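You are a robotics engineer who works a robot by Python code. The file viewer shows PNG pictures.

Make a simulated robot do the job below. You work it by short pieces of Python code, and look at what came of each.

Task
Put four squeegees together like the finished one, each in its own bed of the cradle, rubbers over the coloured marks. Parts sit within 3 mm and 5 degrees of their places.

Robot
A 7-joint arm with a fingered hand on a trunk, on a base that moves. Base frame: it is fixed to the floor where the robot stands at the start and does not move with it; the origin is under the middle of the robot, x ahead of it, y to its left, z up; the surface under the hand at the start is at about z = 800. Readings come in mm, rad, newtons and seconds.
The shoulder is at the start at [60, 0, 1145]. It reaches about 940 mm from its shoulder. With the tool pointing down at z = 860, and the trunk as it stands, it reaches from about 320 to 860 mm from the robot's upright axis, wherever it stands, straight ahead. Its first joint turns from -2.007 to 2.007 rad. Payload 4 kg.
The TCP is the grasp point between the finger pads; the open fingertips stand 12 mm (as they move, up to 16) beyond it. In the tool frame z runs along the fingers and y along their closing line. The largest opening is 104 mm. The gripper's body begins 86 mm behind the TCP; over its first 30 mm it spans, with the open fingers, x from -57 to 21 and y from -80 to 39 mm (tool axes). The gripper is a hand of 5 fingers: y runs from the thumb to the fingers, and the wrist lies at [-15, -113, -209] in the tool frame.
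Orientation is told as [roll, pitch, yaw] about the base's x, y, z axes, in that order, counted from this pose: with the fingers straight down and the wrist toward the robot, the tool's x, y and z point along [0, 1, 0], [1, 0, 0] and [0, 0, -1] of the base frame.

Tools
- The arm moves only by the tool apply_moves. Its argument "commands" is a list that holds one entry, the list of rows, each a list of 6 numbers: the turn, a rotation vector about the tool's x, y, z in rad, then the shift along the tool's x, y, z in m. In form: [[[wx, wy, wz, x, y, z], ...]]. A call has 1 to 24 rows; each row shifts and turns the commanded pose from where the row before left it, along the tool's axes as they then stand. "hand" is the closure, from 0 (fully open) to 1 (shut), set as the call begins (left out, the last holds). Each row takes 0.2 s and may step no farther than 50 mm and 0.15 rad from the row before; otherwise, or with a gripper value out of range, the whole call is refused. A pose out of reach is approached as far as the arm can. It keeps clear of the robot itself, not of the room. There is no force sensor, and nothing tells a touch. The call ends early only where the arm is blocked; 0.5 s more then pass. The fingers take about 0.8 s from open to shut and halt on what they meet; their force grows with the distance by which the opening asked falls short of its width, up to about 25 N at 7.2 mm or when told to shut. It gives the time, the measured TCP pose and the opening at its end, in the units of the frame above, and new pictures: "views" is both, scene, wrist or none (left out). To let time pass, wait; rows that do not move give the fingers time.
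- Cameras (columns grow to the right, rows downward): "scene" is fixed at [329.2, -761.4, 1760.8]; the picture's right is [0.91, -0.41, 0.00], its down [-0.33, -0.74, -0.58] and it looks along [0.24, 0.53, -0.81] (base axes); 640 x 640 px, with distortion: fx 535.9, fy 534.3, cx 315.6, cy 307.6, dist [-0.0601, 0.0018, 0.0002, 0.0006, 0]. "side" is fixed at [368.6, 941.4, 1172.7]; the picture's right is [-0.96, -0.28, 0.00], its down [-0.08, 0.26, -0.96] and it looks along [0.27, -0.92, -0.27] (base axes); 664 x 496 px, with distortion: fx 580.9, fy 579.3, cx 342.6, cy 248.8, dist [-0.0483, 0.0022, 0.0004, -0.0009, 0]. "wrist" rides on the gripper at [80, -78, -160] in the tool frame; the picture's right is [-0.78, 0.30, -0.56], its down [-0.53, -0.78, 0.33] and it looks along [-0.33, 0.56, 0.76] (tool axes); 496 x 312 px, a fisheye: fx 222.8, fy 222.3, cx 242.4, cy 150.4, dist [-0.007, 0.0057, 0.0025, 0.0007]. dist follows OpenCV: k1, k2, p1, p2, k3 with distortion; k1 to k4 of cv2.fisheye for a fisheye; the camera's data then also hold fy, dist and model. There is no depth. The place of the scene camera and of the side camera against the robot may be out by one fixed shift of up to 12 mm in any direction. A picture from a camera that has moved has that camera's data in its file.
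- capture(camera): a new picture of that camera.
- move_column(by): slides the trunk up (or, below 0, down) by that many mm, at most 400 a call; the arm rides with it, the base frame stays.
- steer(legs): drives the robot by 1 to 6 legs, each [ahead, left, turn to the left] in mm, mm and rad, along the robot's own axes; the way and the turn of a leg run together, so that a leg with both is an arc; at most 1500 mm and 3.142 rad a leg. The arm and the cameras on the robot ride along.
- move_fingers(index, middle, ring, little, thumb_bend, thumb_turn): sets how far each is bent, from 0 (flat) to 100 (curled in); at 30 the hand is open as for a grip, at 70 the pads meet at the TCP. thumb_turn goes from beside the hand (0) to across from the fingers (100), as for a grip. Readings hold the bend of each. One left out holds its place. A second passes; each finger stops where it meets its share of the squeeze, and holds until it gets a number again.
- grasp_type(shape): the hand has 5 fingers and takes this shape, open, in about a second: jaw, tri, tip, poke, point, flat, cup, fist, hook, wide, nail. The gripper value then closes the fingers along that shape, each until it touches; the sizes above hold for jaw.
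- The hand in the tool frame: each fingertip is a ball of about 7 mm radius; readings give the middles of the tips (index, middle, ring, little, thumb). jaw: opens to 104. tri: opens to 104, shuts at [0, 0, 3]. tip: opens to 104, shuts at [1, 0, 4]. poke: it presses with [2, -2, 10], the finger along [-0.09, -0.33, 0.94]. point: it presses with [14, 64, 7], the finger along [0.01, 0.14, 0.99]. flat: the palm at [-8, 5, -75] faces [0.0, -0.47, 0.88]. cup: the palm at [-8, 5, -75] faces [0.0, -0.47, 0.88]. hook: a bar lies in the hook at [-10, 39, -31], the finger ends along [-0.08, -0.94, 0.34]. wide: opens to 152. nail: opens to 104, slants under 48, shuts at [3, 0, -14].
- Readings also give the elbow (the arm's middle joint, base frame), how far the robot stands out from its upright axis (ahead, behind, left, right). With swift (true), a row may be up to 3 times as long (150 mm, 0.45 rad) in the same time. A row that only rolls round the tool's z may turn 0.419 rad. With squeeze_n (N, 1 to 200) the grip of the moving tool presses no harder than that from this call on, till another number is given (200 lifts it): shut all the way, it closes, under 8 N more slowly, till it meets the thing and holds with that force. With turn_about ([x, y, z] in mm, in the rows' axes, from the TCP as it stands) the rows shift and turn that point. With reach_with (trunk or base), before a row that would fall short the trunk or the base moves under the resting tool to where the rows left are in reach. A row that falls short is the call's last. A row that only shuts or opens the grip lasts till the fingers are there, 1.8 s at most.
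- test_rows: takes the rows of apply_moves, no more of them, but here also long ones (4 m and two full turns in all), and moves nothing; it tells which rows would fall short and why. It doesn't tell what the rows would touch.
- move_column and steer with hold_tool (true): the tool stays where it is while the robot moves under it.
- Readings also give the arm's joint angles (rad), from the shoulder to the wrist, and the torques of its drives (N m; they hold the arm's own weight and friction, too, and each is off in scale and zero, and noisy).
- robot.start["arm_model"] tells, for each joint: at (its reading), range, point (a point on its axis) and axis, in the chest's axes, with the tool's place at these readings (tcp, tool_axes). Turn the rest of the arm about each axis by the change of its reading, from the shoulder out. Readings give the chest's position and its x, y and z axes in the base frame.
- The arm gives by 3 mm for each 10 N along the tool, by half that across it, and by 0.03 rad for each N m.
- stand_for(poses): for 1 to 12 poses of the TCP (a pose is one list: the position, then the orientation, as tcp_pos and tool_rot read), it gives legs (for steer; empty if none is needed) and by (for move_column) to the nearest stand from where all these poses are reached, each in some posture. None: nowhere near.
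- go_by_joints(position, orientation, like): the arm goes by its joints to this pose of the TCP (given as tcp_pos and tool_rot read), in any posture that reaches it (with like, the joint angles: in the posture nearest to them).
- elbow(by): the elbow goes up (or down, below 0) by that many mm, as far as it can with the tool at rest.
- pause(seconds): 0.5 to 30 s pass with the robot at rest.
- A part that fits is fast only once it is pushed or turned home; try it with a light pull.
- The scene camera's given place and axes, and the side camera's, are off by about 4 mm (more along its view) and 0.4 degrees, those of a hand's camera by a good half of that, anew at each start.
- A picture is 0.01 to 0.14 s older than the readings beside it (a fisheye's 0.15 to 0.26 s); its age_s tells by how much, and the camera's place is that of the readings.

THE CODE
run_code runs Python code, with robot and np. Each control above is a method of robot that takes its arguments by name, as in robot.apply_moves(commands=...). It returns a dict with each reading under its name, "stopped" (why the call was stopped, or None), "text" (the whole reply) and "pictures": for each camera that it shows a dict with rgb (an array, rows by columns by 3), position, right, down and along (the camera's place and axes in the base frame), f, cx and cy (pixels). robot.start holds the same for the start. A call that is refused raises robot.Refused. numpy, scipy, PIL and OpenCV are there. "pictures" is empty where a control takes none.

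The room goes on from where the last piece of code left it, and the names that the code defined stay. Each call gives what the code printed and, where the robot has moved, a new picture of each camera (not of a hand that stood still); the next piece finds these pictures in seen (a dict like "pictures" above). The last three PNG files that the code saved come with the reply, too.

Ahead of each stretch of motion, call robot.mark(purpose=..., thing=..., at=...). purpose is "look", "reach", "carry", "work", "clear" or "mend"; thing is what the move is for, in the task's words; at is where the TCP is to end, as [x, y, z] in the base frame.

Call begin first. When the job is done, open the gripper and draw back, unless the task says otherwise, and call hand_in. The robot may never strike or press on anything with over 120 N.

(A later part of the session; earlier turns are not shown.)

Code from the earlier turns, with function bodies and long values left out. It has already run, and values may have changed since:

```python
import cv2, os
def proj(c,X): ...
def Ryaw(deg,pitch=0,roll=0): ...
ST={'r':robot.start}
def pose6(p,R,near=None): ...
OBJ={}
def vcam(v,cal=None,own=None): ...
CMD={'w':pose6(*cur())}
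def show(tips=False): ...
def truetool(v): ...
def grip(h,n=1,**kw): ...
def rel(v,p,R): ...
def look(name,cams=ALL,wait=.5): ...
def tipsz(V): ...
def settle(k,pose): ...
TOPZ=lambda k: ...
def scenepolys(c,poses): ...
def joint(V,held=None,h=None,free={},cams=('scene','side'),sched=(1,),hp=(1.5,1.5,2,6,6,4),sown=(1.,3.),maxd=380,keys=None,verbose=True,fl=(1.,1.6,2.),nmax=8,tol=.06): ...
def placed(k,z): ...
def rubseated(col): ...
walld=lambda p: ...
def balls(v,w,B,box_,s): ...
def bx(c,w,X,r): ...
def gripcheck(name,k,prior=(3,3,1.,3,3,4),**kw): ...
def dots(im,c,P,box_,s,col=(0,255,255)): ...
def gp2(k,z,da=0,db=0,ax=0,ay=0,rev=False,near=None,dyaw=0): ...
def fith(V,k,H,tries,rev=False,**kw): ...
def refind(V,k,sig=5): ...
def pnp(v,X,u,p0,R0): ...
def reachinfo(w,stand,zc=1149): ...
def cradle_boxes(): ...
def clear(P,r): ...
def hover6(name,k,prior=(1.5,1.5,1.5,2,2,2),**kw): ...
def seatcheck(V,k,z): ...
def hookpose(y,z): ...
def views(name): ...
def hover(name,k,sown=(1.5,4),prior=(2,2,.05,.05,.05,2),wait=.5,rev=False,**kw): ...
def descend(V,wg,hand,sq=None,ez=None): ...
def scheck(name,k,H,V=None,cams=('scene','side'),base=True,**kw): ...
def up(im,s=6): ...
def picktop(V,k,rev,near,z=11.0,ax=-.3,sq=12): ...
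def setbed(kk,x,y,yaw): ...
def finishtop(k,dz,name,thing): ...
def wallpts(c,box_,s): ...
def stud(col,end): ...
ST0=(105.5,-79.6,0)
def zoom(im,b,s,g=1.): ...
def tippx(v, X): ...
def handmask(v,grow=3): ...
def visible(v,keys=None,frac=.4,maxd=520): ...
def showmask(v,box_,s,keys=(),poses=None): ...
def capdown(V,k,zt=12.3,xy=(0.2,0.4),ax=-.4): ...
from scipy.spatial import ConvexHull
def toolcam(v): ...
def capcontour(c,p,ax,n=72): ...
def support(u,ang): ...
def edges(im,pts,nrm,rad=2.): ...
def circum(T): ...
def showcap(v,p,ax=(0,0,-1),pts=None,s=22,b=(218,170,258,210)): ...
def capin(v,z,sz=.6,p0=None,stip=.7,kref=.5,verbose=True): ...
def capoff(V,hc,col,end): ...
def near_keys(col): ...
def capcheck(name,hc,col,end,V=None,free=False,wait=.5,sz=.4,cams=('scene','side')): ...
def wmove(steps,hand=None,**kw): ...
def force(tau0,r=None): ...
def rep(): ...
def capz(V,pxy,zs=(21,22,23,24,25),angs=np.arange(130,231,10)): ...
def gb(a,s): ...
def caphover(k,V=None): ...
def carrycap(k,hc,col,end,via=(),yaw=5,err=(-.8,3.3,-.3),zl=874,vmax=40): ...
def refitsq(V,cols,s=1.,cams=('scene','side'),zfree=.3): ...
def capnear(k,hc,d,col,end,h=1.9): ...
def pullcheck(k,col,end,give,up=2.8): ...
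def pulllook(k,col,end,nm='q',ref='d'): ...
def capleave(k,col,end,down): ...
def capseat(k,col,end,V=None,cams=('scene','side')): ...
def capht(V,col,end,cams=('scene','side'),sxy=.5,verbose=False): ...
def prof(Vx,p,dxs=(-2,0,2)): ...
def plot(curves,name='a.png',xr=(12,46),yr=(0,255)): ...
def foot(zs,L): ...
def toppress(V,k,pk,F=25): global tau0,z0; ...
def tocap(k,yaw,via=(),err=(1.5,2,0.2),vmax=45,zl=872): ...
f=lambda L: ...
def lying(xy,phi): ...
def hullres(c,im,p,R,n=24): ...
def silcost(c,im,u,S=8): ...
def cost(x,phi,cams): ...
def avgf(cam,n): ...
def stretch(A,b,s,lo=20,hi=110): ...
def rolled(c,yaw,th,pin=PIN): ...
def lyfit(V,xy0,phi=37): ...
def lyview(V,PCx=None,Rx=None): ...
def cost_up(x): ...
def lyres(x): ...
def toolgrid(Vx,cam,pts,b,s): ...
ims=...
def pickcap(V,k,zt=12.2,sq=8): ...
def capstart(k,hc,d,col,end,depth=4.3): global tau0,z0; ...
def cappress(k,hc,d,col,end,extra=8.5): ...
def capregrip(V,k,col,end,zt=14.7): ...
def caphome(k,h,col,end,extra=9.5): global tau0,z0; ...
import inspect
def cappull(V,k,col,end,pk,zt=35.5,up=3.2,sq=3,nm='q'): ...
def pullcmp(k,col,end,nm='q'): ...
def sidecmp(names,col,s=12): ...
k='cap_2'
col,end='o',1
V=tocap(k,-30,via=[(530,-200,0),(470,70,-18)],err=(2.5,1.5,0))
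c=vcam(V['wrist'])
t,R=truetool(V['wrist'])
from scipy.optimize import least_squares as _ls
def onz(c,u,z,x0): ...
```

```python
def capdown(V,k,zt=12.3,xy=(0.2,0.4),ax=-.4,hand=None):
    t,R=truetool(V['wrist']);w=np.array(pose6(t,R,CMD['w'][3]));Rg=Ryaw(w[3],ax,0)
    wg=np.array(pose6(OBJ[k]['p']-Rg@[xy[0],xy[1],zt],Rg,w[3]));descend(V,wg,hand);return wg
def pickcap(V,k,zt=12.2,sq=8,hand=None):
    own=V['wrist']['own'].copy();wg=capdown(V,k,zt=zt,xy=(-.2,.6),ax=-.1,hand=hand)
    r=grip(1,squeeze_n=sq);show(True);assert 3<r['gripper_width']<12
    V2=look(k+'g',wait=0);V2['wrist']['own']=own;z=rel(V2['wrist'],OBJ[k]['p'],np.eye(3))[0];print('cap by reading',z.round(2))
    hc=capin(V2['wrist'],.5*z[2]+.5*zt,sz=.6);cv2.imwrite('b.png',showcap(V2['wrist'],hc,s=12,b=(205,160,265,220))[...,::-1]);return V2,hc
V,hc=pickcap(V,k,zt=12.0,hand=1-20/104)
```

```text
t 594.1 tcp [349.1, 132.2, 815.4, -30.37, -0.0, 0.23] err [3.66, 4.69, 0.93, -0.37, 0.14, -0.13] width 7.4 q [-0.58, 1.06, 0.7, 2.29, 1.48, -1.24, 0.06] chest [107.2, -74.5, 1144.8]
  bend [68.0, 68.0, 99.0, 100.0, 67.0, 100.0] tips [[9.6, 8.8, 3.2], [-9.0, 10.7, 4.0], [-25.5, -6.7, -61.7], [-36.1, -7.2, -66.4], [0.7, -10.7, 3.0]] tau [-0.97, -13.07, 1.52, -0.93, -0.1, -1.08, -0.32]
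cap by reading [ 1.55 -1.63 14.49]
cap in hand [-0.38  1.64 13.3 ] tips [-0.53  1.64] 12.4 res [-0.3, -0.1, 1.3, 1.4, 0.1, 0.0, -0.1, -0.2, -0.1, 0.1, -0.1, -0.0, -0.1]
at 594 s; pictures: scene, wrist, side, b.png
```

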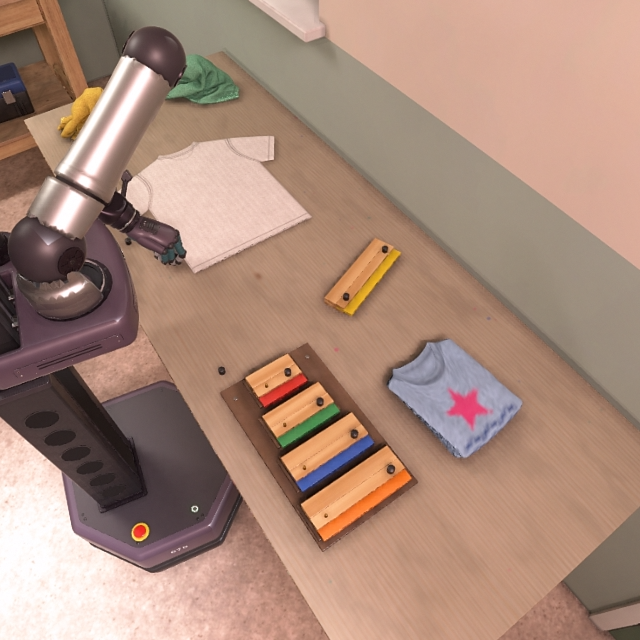

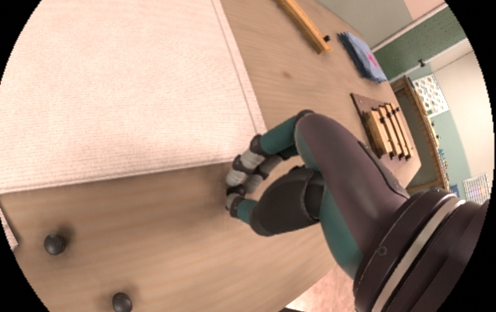

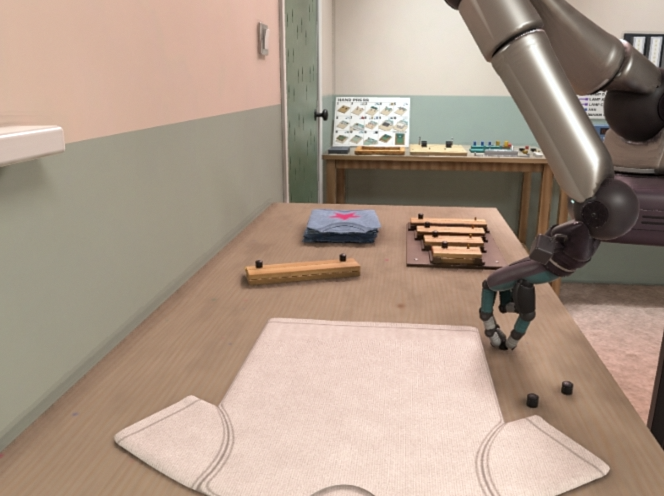

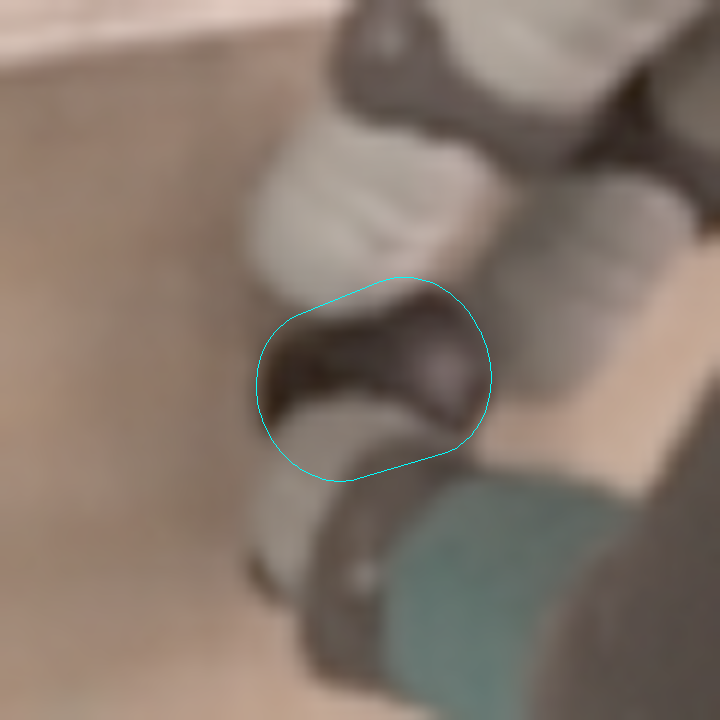

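```python
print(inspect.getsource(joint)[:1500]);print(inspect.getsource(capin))
ims=[]
for n,kk in (('cap_2g','cap_2'),('cap_5g','cap_5')):
    Vx=views(n);cs=vcam(Vx['side']);p0=np.array([349.7,132.4,801.5]) if kk=='cap_2' else np.array([729.9,325.4,801.5]);u=proj(cs,p0+[0,0,8]).round().astype(int);b=(u[0]-22,u[1]-20,u[0]+22,u[1]+14);s=18
    im=zoom(cs['rgb'],b,s,.6);uu=capcontour(cs,p0,np.array([0,0,1.]));uu=uu[ConvexHull(uu).vertices];cv2.polylines(im,[((uu-b[:2]+.5)*s-.5).round().astype(np.int32)],True,(0,255,255),1)
    t,R=truetool(Vx['wrist']);print(n,t.round(1))
    hh=np.array([-.4,1.7,12.5]);t=p0-R@hh
    tips=np.array([[9.2,9.2,3.8],[-9,10.7,4.0],[.5,-10.6,3.0]])
    for q in tips:
        c0=proj(cs,t+R@q);rr=np.linalg.norm(proj(cs,t+R@q+7*np.array(cs['right'] if 'right' in cs else [1,0,0]))-c0);cv2.circle(im,tuple(((c0-b[:2]+.5)*s-.5).round().astype(int)),int(rr*s),(0,255,0),1)
    ims.append(im)
cv2.imwrite('a.png',np.hstack(ims)[...,::-1])
```

```text
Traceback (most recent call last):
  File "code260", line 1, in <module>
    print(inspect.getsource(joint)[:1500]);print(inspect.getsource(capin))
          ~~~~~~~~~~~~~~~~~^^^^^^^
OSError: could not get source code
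at 594 s; pictures: none, as the robot has not moved
```

```python
ims=[]
for n,kk in (('cap_2g','cap_2'),('cap_5g','cap_5')):
    Vx=views(n);cs=vcam(Vx['side']);p0=np.array([349.7,132.4,801.5]) if kk=='cap_2' else np.array([729.9,325.4,801.5]);u=proj(cs,p0+[0,0,8]).round().astype(int);b=(u[0]-22,u[1]-20,u[0]+22,u[1]+14);s=18
    im=zoom(cs['rgb'],b,s,.6);uu=capcontour(cs,p0,np.array([0,0,1.]));uu=uu[ConvexHull(uu).vertices];cv2.polylines(im,[((uu-b[:2]+.5)*s-.5).round().astype(np.int32)],True,(0,255,255),1)
    t,R=truetool(Vx['wrist']);print(n,t.round(1))
    hh=np.array([-.4,1.7,12.5]);t=p0-R@hh
    tips=np.array([[9.2,9.2,3.8],[-9,10.7,4.0],[.5,-10.6,3.0]])
    for q in tips:
        c0=proj(cs,t+R@q);rr=np.linalg.norm(proj(cs,t+R@q+7*np.array([-.96,-.28,0]))-c0);cv2.circle(im,tuple(int(x) for x in ((c0-b[:2]+.5)*s-.5).round()),int(rr*s),(0,255,0),1)
    ims.append(im)
cv2.imwrite('a.png',np.hstack(ims)[...,::-1])
Vh=views('cap_2h');far=[j for j in OBJ if j[:3] in('top',) and not OBJ[j].get('old') and not OBJ[j].get('held')];print(far)
Ph=joint(Vh,free={j:[1,1,.05,.05,.05,.05] for j in('cap_0','cap_1','cap_2')},sown=(1.5,5),sched=(3,2,1,0,0),nmax=14,keys=['cap_0','cap_1','cap_2']+far)
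for j in('cap_0','cap_1','cap_2'): print(j,(Ph[j][0]-OBJ[j]['p']).round(2))
print('hover z',rel(Vh['wrist'],*Ph['cap_2'])[0].round(2))
for j in('cap_0','cap_1'): settle(j,Ph[j])
Vg=views('cap_2g');joint(Vg,free={},sown=(1.5,5),sched=(3,2,1,0,0),nmax=14,keys=['cap_0','cap_1']+far,cams=())
print('grasp',rel(Vg['wrist'],*Ph['cap_2'])[0].round(2))
```

```text
cap_2g [350.3 130.3 816. ]
cap_5g [730.3 328.3 814.3]
['top_o', 'top_b', 'top_r', 'top_g']
own [ 1.3 -1.7 -1.4 -5.9  0.6  2.1] cmderr [ 3.88  5.24 -2.02 -0.21 -0.1  -0.59] {'wr:cap_0': 2.4, 'wr:cap_1': 3.4, 'wr:cap_2': 1.0, 'sc:cap_1': 1.2, 'sc:cap_2': 2.1, 'si:cap_0': 1.0, 'si:cap_1': 1.2, 'si:cap_2': 2.3} its 8 step 0.05
cap_0 [-0.28 -0.79  0.  ]
cap_1 [ 0.39 -0.09  0.01]
cap_2 [-0.07  0.26 -0.  ]
hover z [-2.98 -0.03 28.52]
own [ 0.2  0.4 -2.9 -3.3 -0.8 -0.6] cmderr [ 3.88  4.69 -1.01 -0.35  0.03 -0.4 ] {'wr:cap_0': 3.1} its 6 step 0.0
grasp [ 0.62  0.   11.99]
at 594 s; pictures: a.png
```

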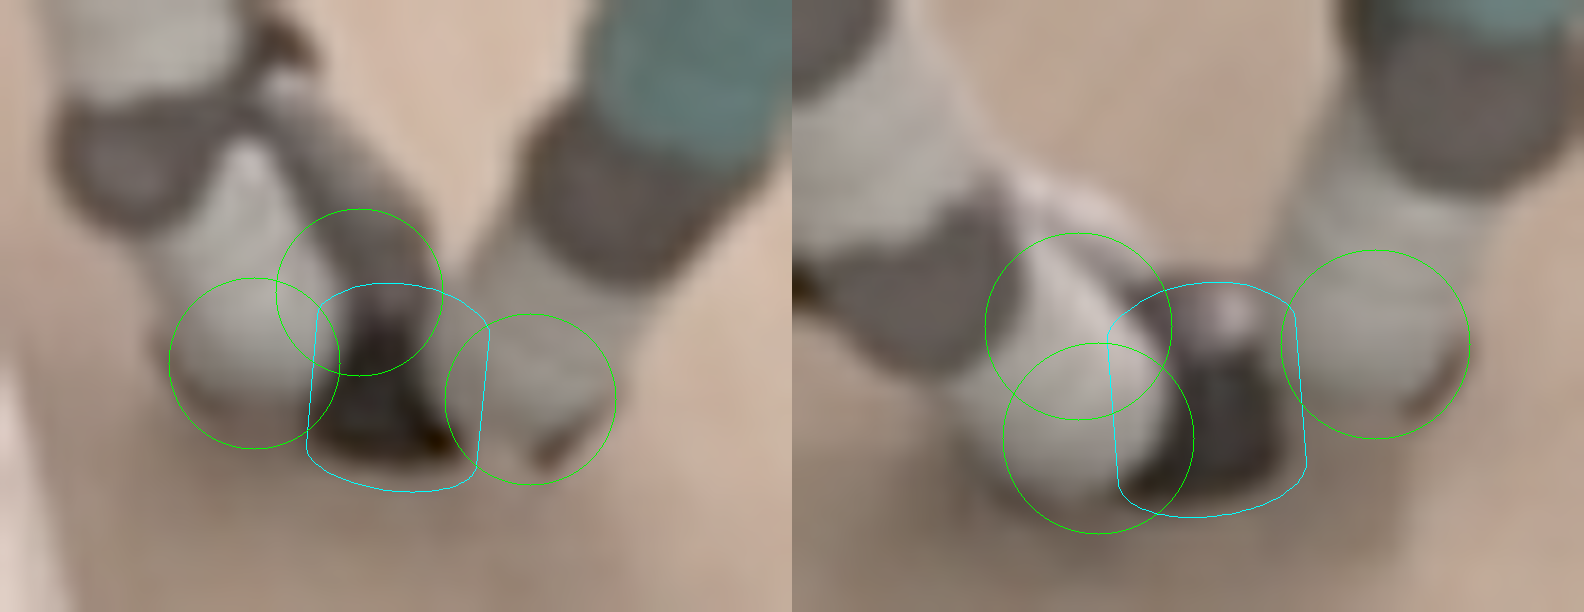

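```python
hc=capin(Vg['wrist'],12.3,sz=.4)
V,hc,d=carrycap(k,hc,col,end,via=[(465,70,-18),(485,-230,3)],yaw=5,err=(-2.0,2.8,-.3))
```

```text
cap in hand [ 0.04  1.3  12.44] tips [-0.53  1.64] 12.4 res [-0.4, -0.2, 1.3, 1.4, 0.0, -0.1, -0.1, -0.2, -0.2, 0.0, -0.1, -0.1, -0.1]
t 600.2 tcp [437.7, -555.7, 870.0, 4.41, -0.34, 0.0] err [0.62, 3.14, -0.33, -0.59, 0.06, -0.1] width 8.0 q [1.93, 1.41, 1.19, 1.43, -0.78, 0.76, -0.97] chest [107.0, -78.1, 1143.4]
  bend [69.0, 69.0, 100.0, 100.0, 67.0, 100.0] tips [[6.8, 9.6, 5.4], [-9.7, 10.0, 2.6], [-25.2, -5.8, -65.5], [-37.2, -6.1, -71.2], [1.2, -11.2, 2.1]] tau [-0.97, -17.68, 6.83, -3.35, 0.33, -0.67, -0.32]
cap in hand [-0.29  1.78 12.5 ] tips [-1.67  0.73] 12.27 res [-0.5, -0.5, 1.3, 0.9, -0.1, 0.1, -0.5, -0.4, -0.4, -0.1, -0.1, -0.0, -0.2]
own [ 0.5  0.3 -0.4 -5.4 -2.7 -0.2] cmderr [-2.57  3.39  0.42 -0.53 -0.24 -0.45] {'wr:top_o': 0.8, 'wr:top_b': 3.2, 'wr:rub_b': 2.2, 'wr:rub_o': 2.6, 'wr:base_b': 0.8, 'wr:base_o': 0.6, 'sc:top_o': 4.3, 'si:top_o': 1.3, 'si:base_o': 0.3} its 12 step 0.05
top_o (array([ 1.32,  0.49, 11.39]), array([-0.08, -0.01,  0.04]))
base_o (array([0.22, 0.64, 0.  ]), array([-0. , -0. ,  0.1]))
cap over stud tip [-0.1   0.11 18.68]
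at 600 s; pictures: scene, wrist, side, a.png
```

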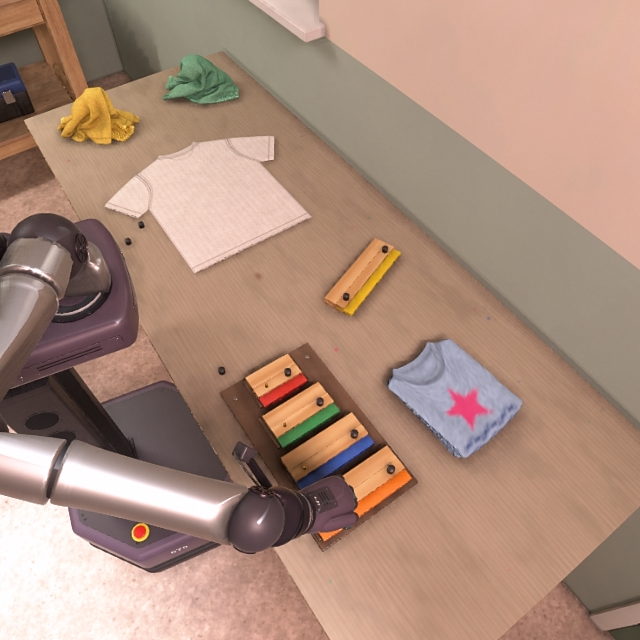

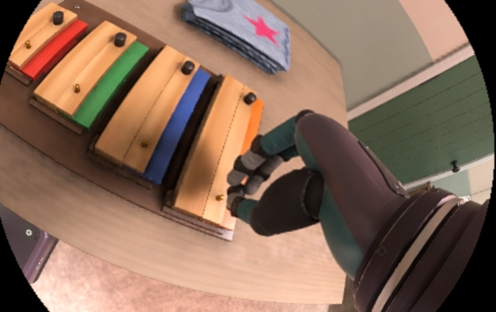

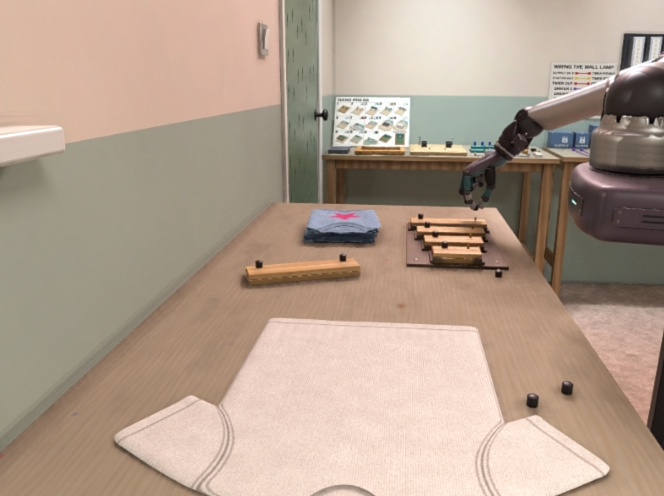

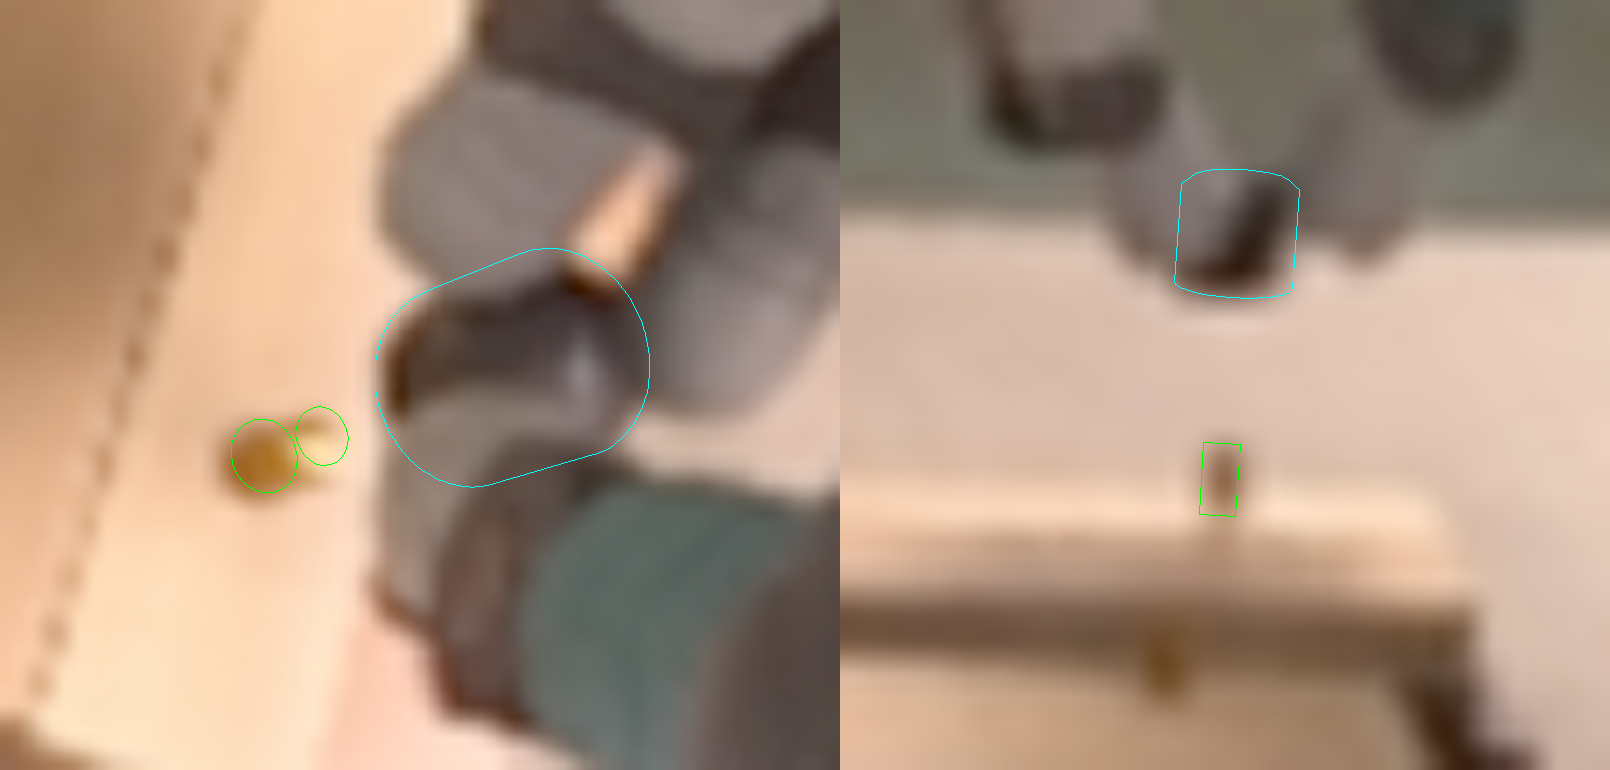

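```python
pb=OBJ['base_o'];settle('base_o',(pb['p']+pb['R'][:,0]*.6,pb['R']));d=capoff(V,hc,col,end);print(d.round(2))
V,hc,d=capnear(k,hc,d,col,end)
```

```text
[ 0.49  0.22 18.68]
t 601.8 tcp [435.9, -554.2, 853.9, 4.41, -0.34, 0.0] err [-0.74, 4.83, 0.35, -0.59, 0.06, -0.1] width 8.5 q [1.92, 1.44, 1.17, 1.42, -0.79, 0.73, -0.98] chest [107.0, -78.1, 1143.4]
  bend [69.0, 69.0, 100.0, 100.0, 67.0, 100.0] tips [[6.8, 9.6, 5.4], [-9.7, 10.0, 2.6], [-25.2, -5.8, -65.5], [-37.2, -6.1, -71.2], [-0.9, -11.4, 1.7]] tau [-0.97, -18.29, 6.76, -3.07, 0.33, -0.68, -0.31]
cap in hand [-0.58  1.54 12.56] tips [-1.67  0.79] 12.22 res [-0.4, -0.3, 1.2, 1.2, 1.0, -0.4, -0.2, -0.1, -0.2, 1.7, -0.0, 0.1, -0.2]
own [ 0.3  0.9 -0.2 -2.  -3.5 -0.2] cmderr [-2.41  4.09 -0.03 -0.51 -0.18 -0.29] {'wr:top_o': 2.5, 'wr:top_b': 4.2, 'wr:rub_b': 1.6, 'wr:rub_o': 2.7, 'wr:base_b': 0.8, 'wr:base_o': 0.5} its 6 step 0.0
cap over stud tip [-0.02  0.45  1.39]
at 602 s; pictures: scene, wrist, side, a.png
```

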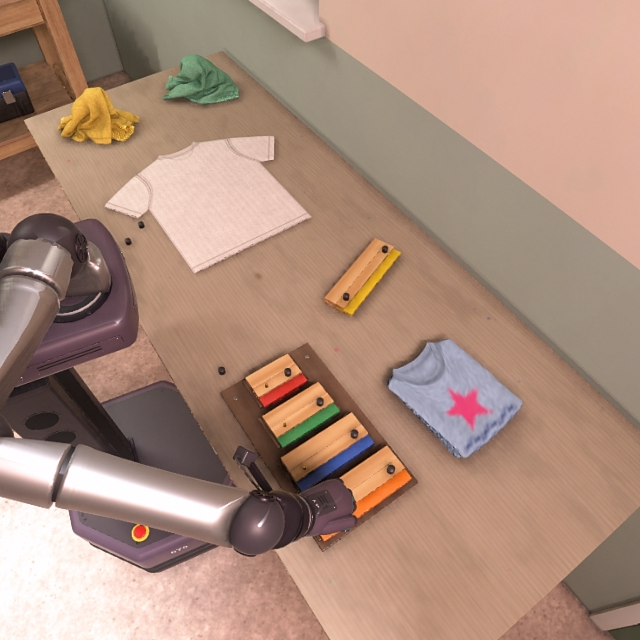

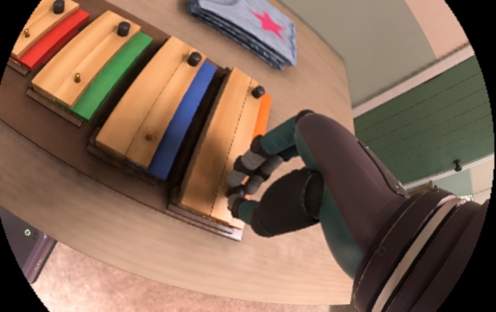

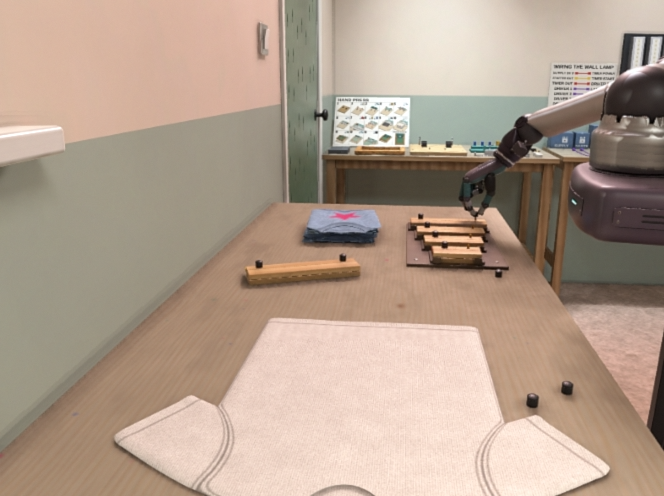

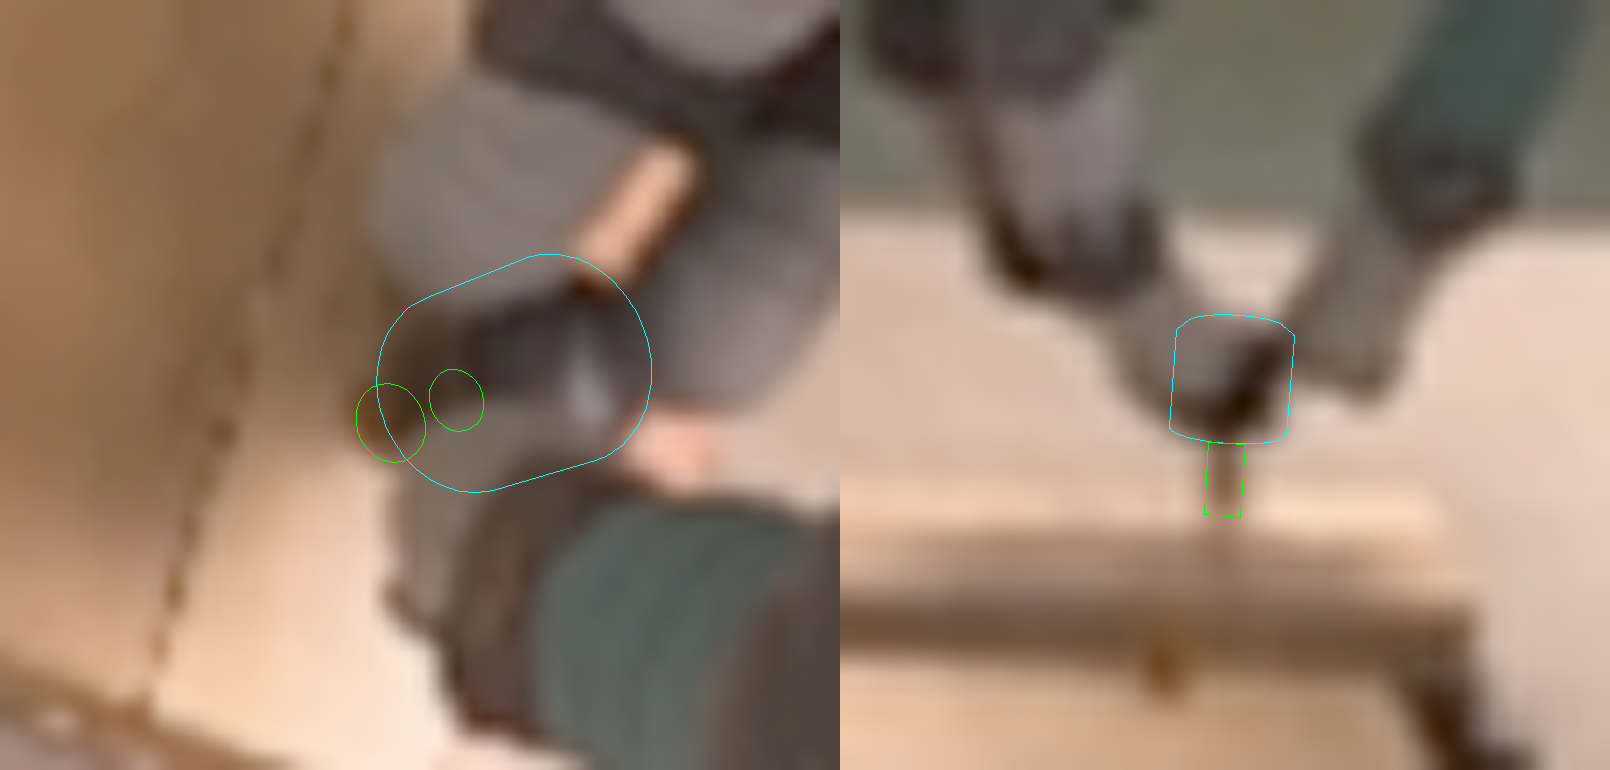

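```python
V,hc,d=capstart(k,hc,d,col,end,depth=5.5)
```

```text
t 603.6 tcp [434.3, -555.1, 846.5, 4.41, -0.34, 0.0] err [-2.35, 4.29, -0.16, -0.59, 0.06, -0.1] width 8.6 q [1.92, 1.46, 1.18, 1.42, -0.83, 0.74, -0.98] chest [106.6, -77.4, 1144.3]
  bend [69.0, 69.0, 100.0, 100.0, 67.0, 100.0] tips [[6.8, 9.6, 5.4], [-9.7, 10.0, 2.6], [-25.2, -5.8, -65.5], [-37.2, -6.1, -71.2], [0.6, -9.2, 2.2]] tau [-1.25, -18.1, 6.98, -2.76, 0.37, -0.71, -0.31]
cap in hand [-0.87  2.54 12.75] tips [-1.64  1.96] 11.38 res [-1.1, -1.4, 1.2, 0.9, 1.2, 0.8, -0.6, -0.2, -0.4, 0.7, 0.6, 0.3, -0.3]
own [ 0.7  0.2 -0.5 -3.7 -1.1  0.9] cmderr [-2.54  4.23  0.47 -0.57 -0.09 -0.39] {'wr:top_o': 1.7, 'wr:top_b': 2.7, 'wr:rub_b': 1.7, 'wr:rub_o': 1.5, 'wr:base_b': 0.9, 'wr:base_o': 0.8} its 5 step 0.0
cap over stud tip [ 0.87 -0.01 -5.19]
603.6 z 846.5 give -0.5 F [-0.5 -0.2  0.2] [[6.8, 9.6, 5.4], [-9.7, 10.0, 2.6], [0.6, -9.2, 2.2]]
in-hand change [-0.29  1.01  0.2 ]
at 604 s; pictures: scene, wrist, side, a.png
```

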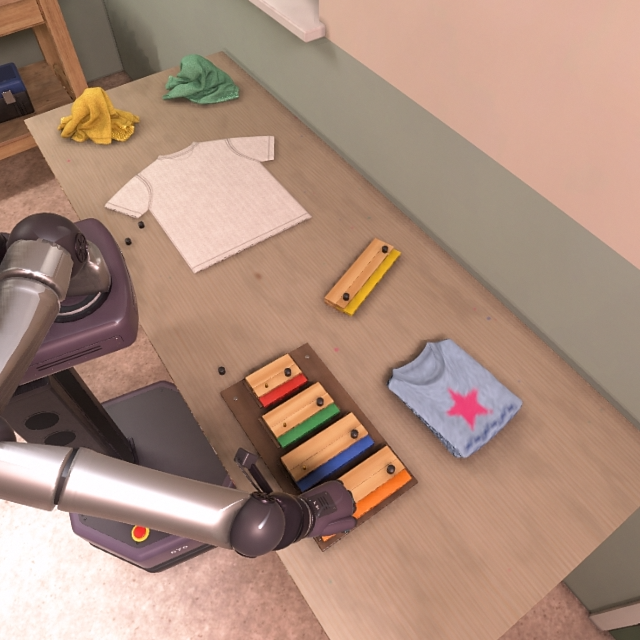

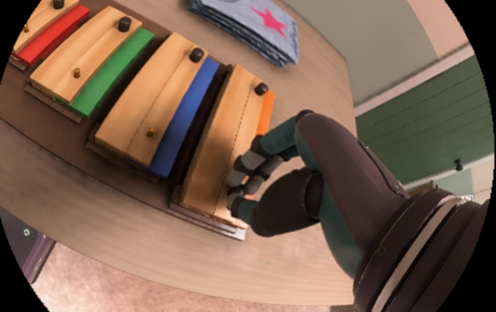

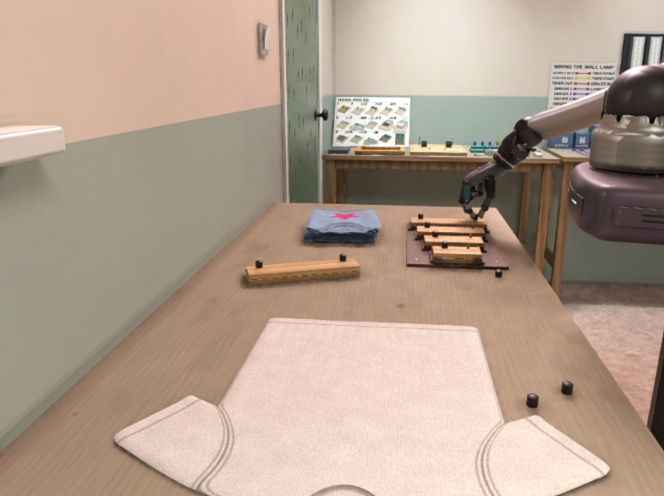

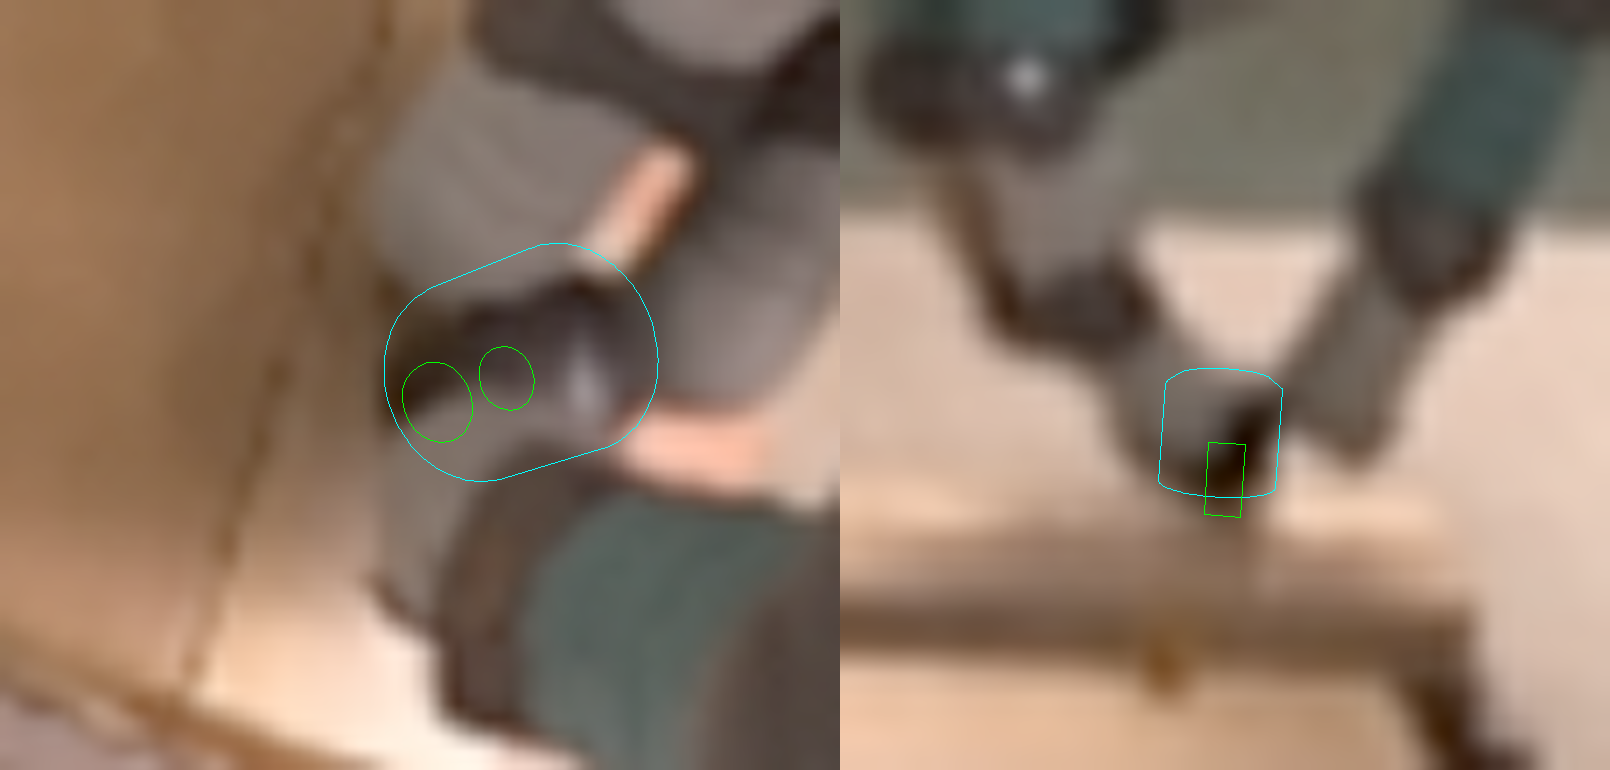

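```python
def dropandpress(k,col,end,down=2.0,F=27):
    V,Ps=capleave(k,col,end,down)
    hh=rel(V['wrist'],Ps[k][0],np.eye(3))[0];print(hh.round(2))
    zz=Ps[k][0][2]-stud(col,end)[2]
    assert 22<zz<25.5 and np.abs(hh[:2]).max()<4
    toppress(V,k,Ps[k][0],F=F)
    V=look(k+'p');return capseat(k,col,end,V=V)
V,Ps=dropandpress(k,col,end,1.8)
```

```text
t 606.8 tcp [434.3, -555.3, 861.9, 4.41, -0.34, 0.0] err [-2.35, 4.09, 0.04, -0.59, 0.06, -0.1] width 27.8 q [1.93, 1.44, 1.19, 1.42, -0.81, 0.75, -0.97] chest [106.6, -77.4, 1144.3]
own [ 0.8 -0.3 -1.3 -2.  -1.5 -1.2] cmderr [-2.16  3.49 -0.19 -0.54 -0.13 -0.22] {'wr:top_o': 2.4, 'wr:top_b': 2.2, 'wr:rub_b': 1.8, 'wr:rub_o': 1.9, 'wr:base_b': 0.4, 'wr:base_o': 0.7, 'wr:cap_2': 2.4, 'wr:cap_5': 1.7, 'sc:top_o': 2.3, 'sc:rub_o': 2.5, 'sc:cap_5': 2.6, 'si:cap_2': 1.6, 'si:top_o': 2.8, 'si:base_o': 0.0, 'si:cap_5': 3.7} its 16 step 0.17
cap foot over hole [ 0.26 -0.04  0.45] over plate 23.71 [array([ 1.24,  0.2 , 12.04]), array([-0.23, -0.17,  0.07])] (array([ 1.31,  0.57, -0.  ]), array([ 0.  , -0.  ,  0.12]))
[ 0.31  1.02 29.63]
610.1 z 852.2 give 6.8 F [-0.9 -0.4 12.5] [[9.3, 3.2, 4.0], [-8.3, 0.4, 1.9], [0.7, -4.6, 2.3]]
t 612.8 tcp [434.6, -556.0, 862.1, 4.41, -0.4, -0.11] err [-2.05, 3.39, 0.24, -0.59, -0.0, -0.21] width 25.5 q [1.93, 1.43, 1.18, 1.43, -0.8, 0.74, -0.97] chest [107.1, -77.8, 1145.6]
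own [ 0.8 -0.5 -1.3 -1.8 -0.8  0. ] cmderr [-2.45  4.7  -0.48 -0.56 -0.15 -0.31] {'wr:top_o': 1.6, 'wr:top_b': 3.1, 'wr:rub_b': 1.4, 'wr:rub_o': 2.0, 'wr:base_b': 0.3, 'wr:base_o': 0.6, 'wr:cap_2': 1.9, 'wr:cap_5': 0.8, 'sc:top_o': 2.3, 'sc:rub_o': 2.7, 'sc:cap_5': 2.9, 'si:cap_2': 1.7, 'si:top_o': 2.5, 'si:base_o': 0.0, 'si:cap_5': 2.8} its 16 step 0.12
cap foot over hole [ 0.6   0.18 -0.16] over plate 22.58 [array([ 0.99,  0.17, 11.7 ]), array([ 0.09, -0.03,  0.1 ])] (array([ 0.69,  0.45, -0.  ]), array([0.  , 0.  , 0.02]))
at 613 s; pictures: scene, wrist, side, a.png
```

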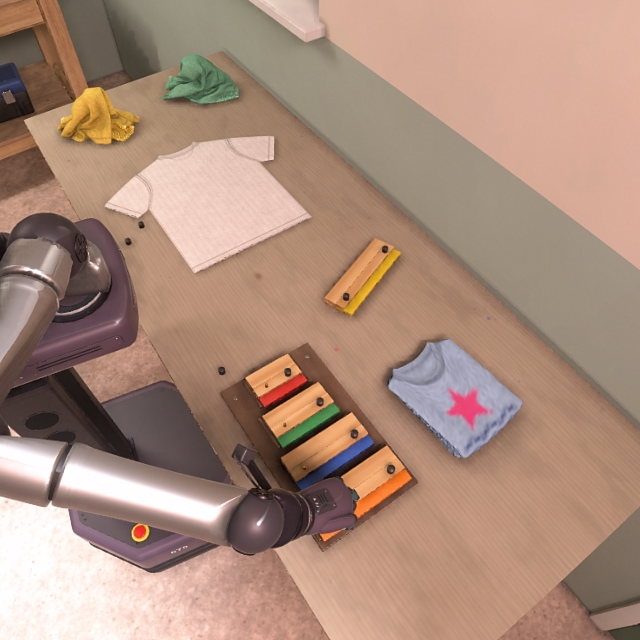

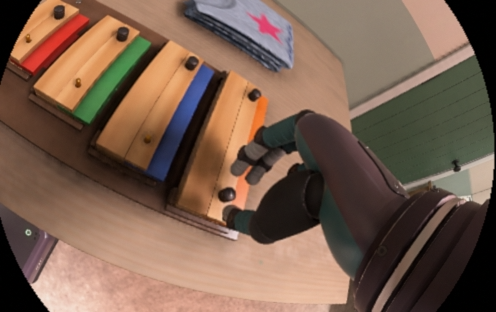

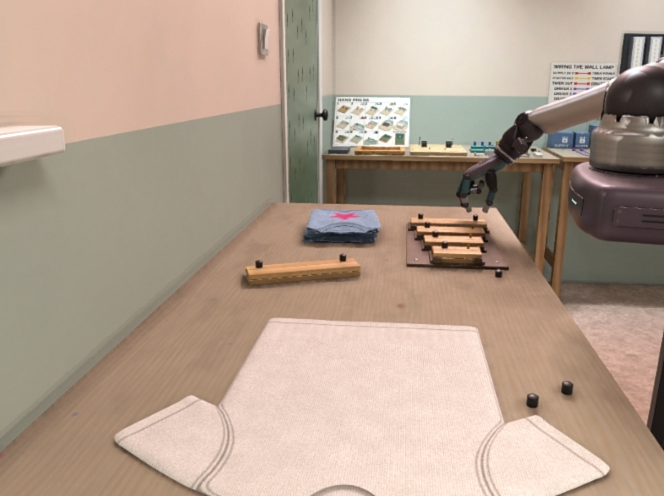

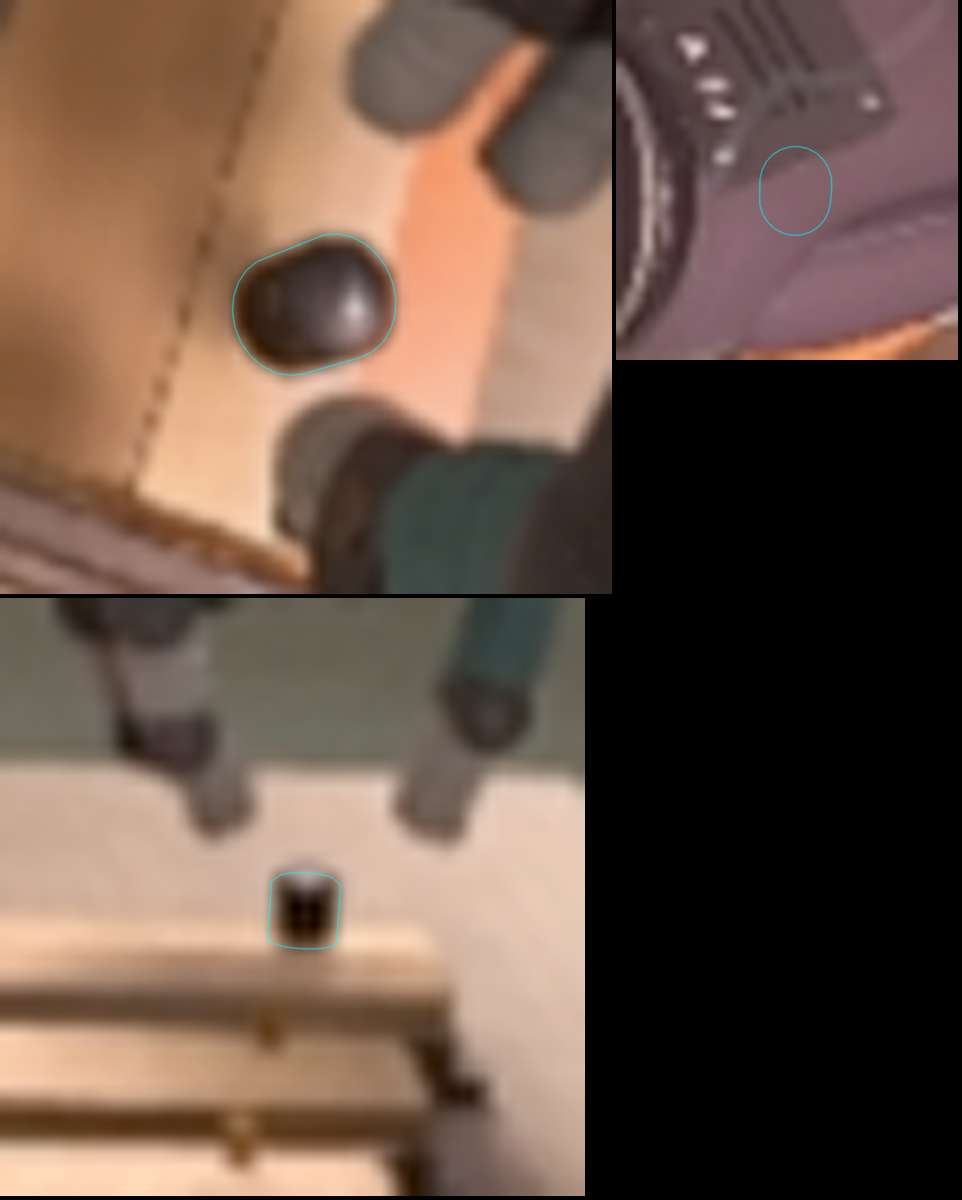

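```python
V,Pq=cappull(V,k,col,end,Ps[k][0],zt=34.6,up=3.6,nm='q')
pullcmp(k,col,end);sidecmp([k+'p',k+'q0',k+'q'],col)
```

```text
g [ 1.1 -0.3] dz -18.4
t 615.6 tcp [436.6, -555.7, 844.8, 4.41, -0.4, -0.11] err [-1.13, 3.97, 1.38, -0.59, -0.0, -0.21] width 8.5 q [1.92, 1.46, 1.16, 1.41, -0.81, 0.72, -0.99] chest [107.1, -77.8, 1145.6]
  bend [68.0, 68.0, 98.0, 99.0, 66.0, 100.0] tips [[9.0, 10.1, 3.7], [-9.1, 9.6, 4.0], [-24.6, -6.9, -59.4], [-36.7, -6.8, -66.7], [0.0, -11.2, 3.6]] tau [-1.48, -18.06, 7.01, -3.02, 0.4, -0.71, -0.29]
own [ 0.1 -0.4 -0.3 -3.2 -2.7 -1. ] cmderr [-1.92  4.32 -0.51 -0.55 -0.11 -0.38] {'wr:top_o': 3.3, 'wr:top_b': 1.8, 'wr:rub_b': 2.3, 'wr:base_b': 0.9, 'sc:top_o': 1.2, 'si:top_o': 2.8} its 12 step 0.05
{'far': [0.4, -0.23, 12.51], 'near': [0.37, -0.25, 14.96], 'rot': [-0.15, -1.0, -0.01]} tool [-0.2  0.2 38.2]
cap in hand [-0.28  1.46 12.85] tips [0.19 1.27] 12.47 res [-0.3, -0.0, -0.0, 0.1, 0.4, -0.0, 0.0, -0.1, -0.2, 0.1, -0.3, -0.1, 0.0]
own [ 1.2 -0.5 -0.8 -1.3 -1.9 -0.5] cmderr [-2.17  4.36 -0.23 -0.62 -0.11 -0.22] {'wr:top_o': 2.0, 'wr:top_b': 2.2, 'wr:rub_b': 1.8, 'wr:base_b': 0.5, 'sc:top_o': 2.5, 'si:top_o': 3.0} its 16 step 0.17
q0 {'far': [0.4, -0.36, 12.15], 'near': [0.4, -0.43, 12.86], 'rot': [-0.59, -0.29, -0.03]} tool [-0.5  0.3 34.9]
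own [ 0.1 -0.3 -0.2 -4.2 -3.7 -1.2] cmderr [-1.94  4.36 -0.47 -0.56 -0.16 -0.45] {'wr:top_o': 4.7, 'wr:top_b': 2.9, 'wr:rub_b': 2.6, 'wr:base_b': 0.7, 'sc:top_o': 2.1, 'si:top_o': 3.9} its 16 step 0.14
q {'far': [0.54, -0.19, 12.81], 'near': [0.51, -0.46, 15.63], 'rot': [-0.09, -1.16, -0.11]} tool [-0.2  0.3 38.2]
cap_2p [221.78, 222.0, 222.52, 222.55, 222.6, 220.1, 220.33, 222.88]
cap_2q0 [221.81, 222.0, 222.53, 222.54, 222.58, 220.13, 217.19, 222.82]
cap_2q [221.75, 221.86, 221.91, 222.01, 222.01, 218.97, 222.88, 222.18]
at 617 s; pictures: scene, wrist, side, a.png
```

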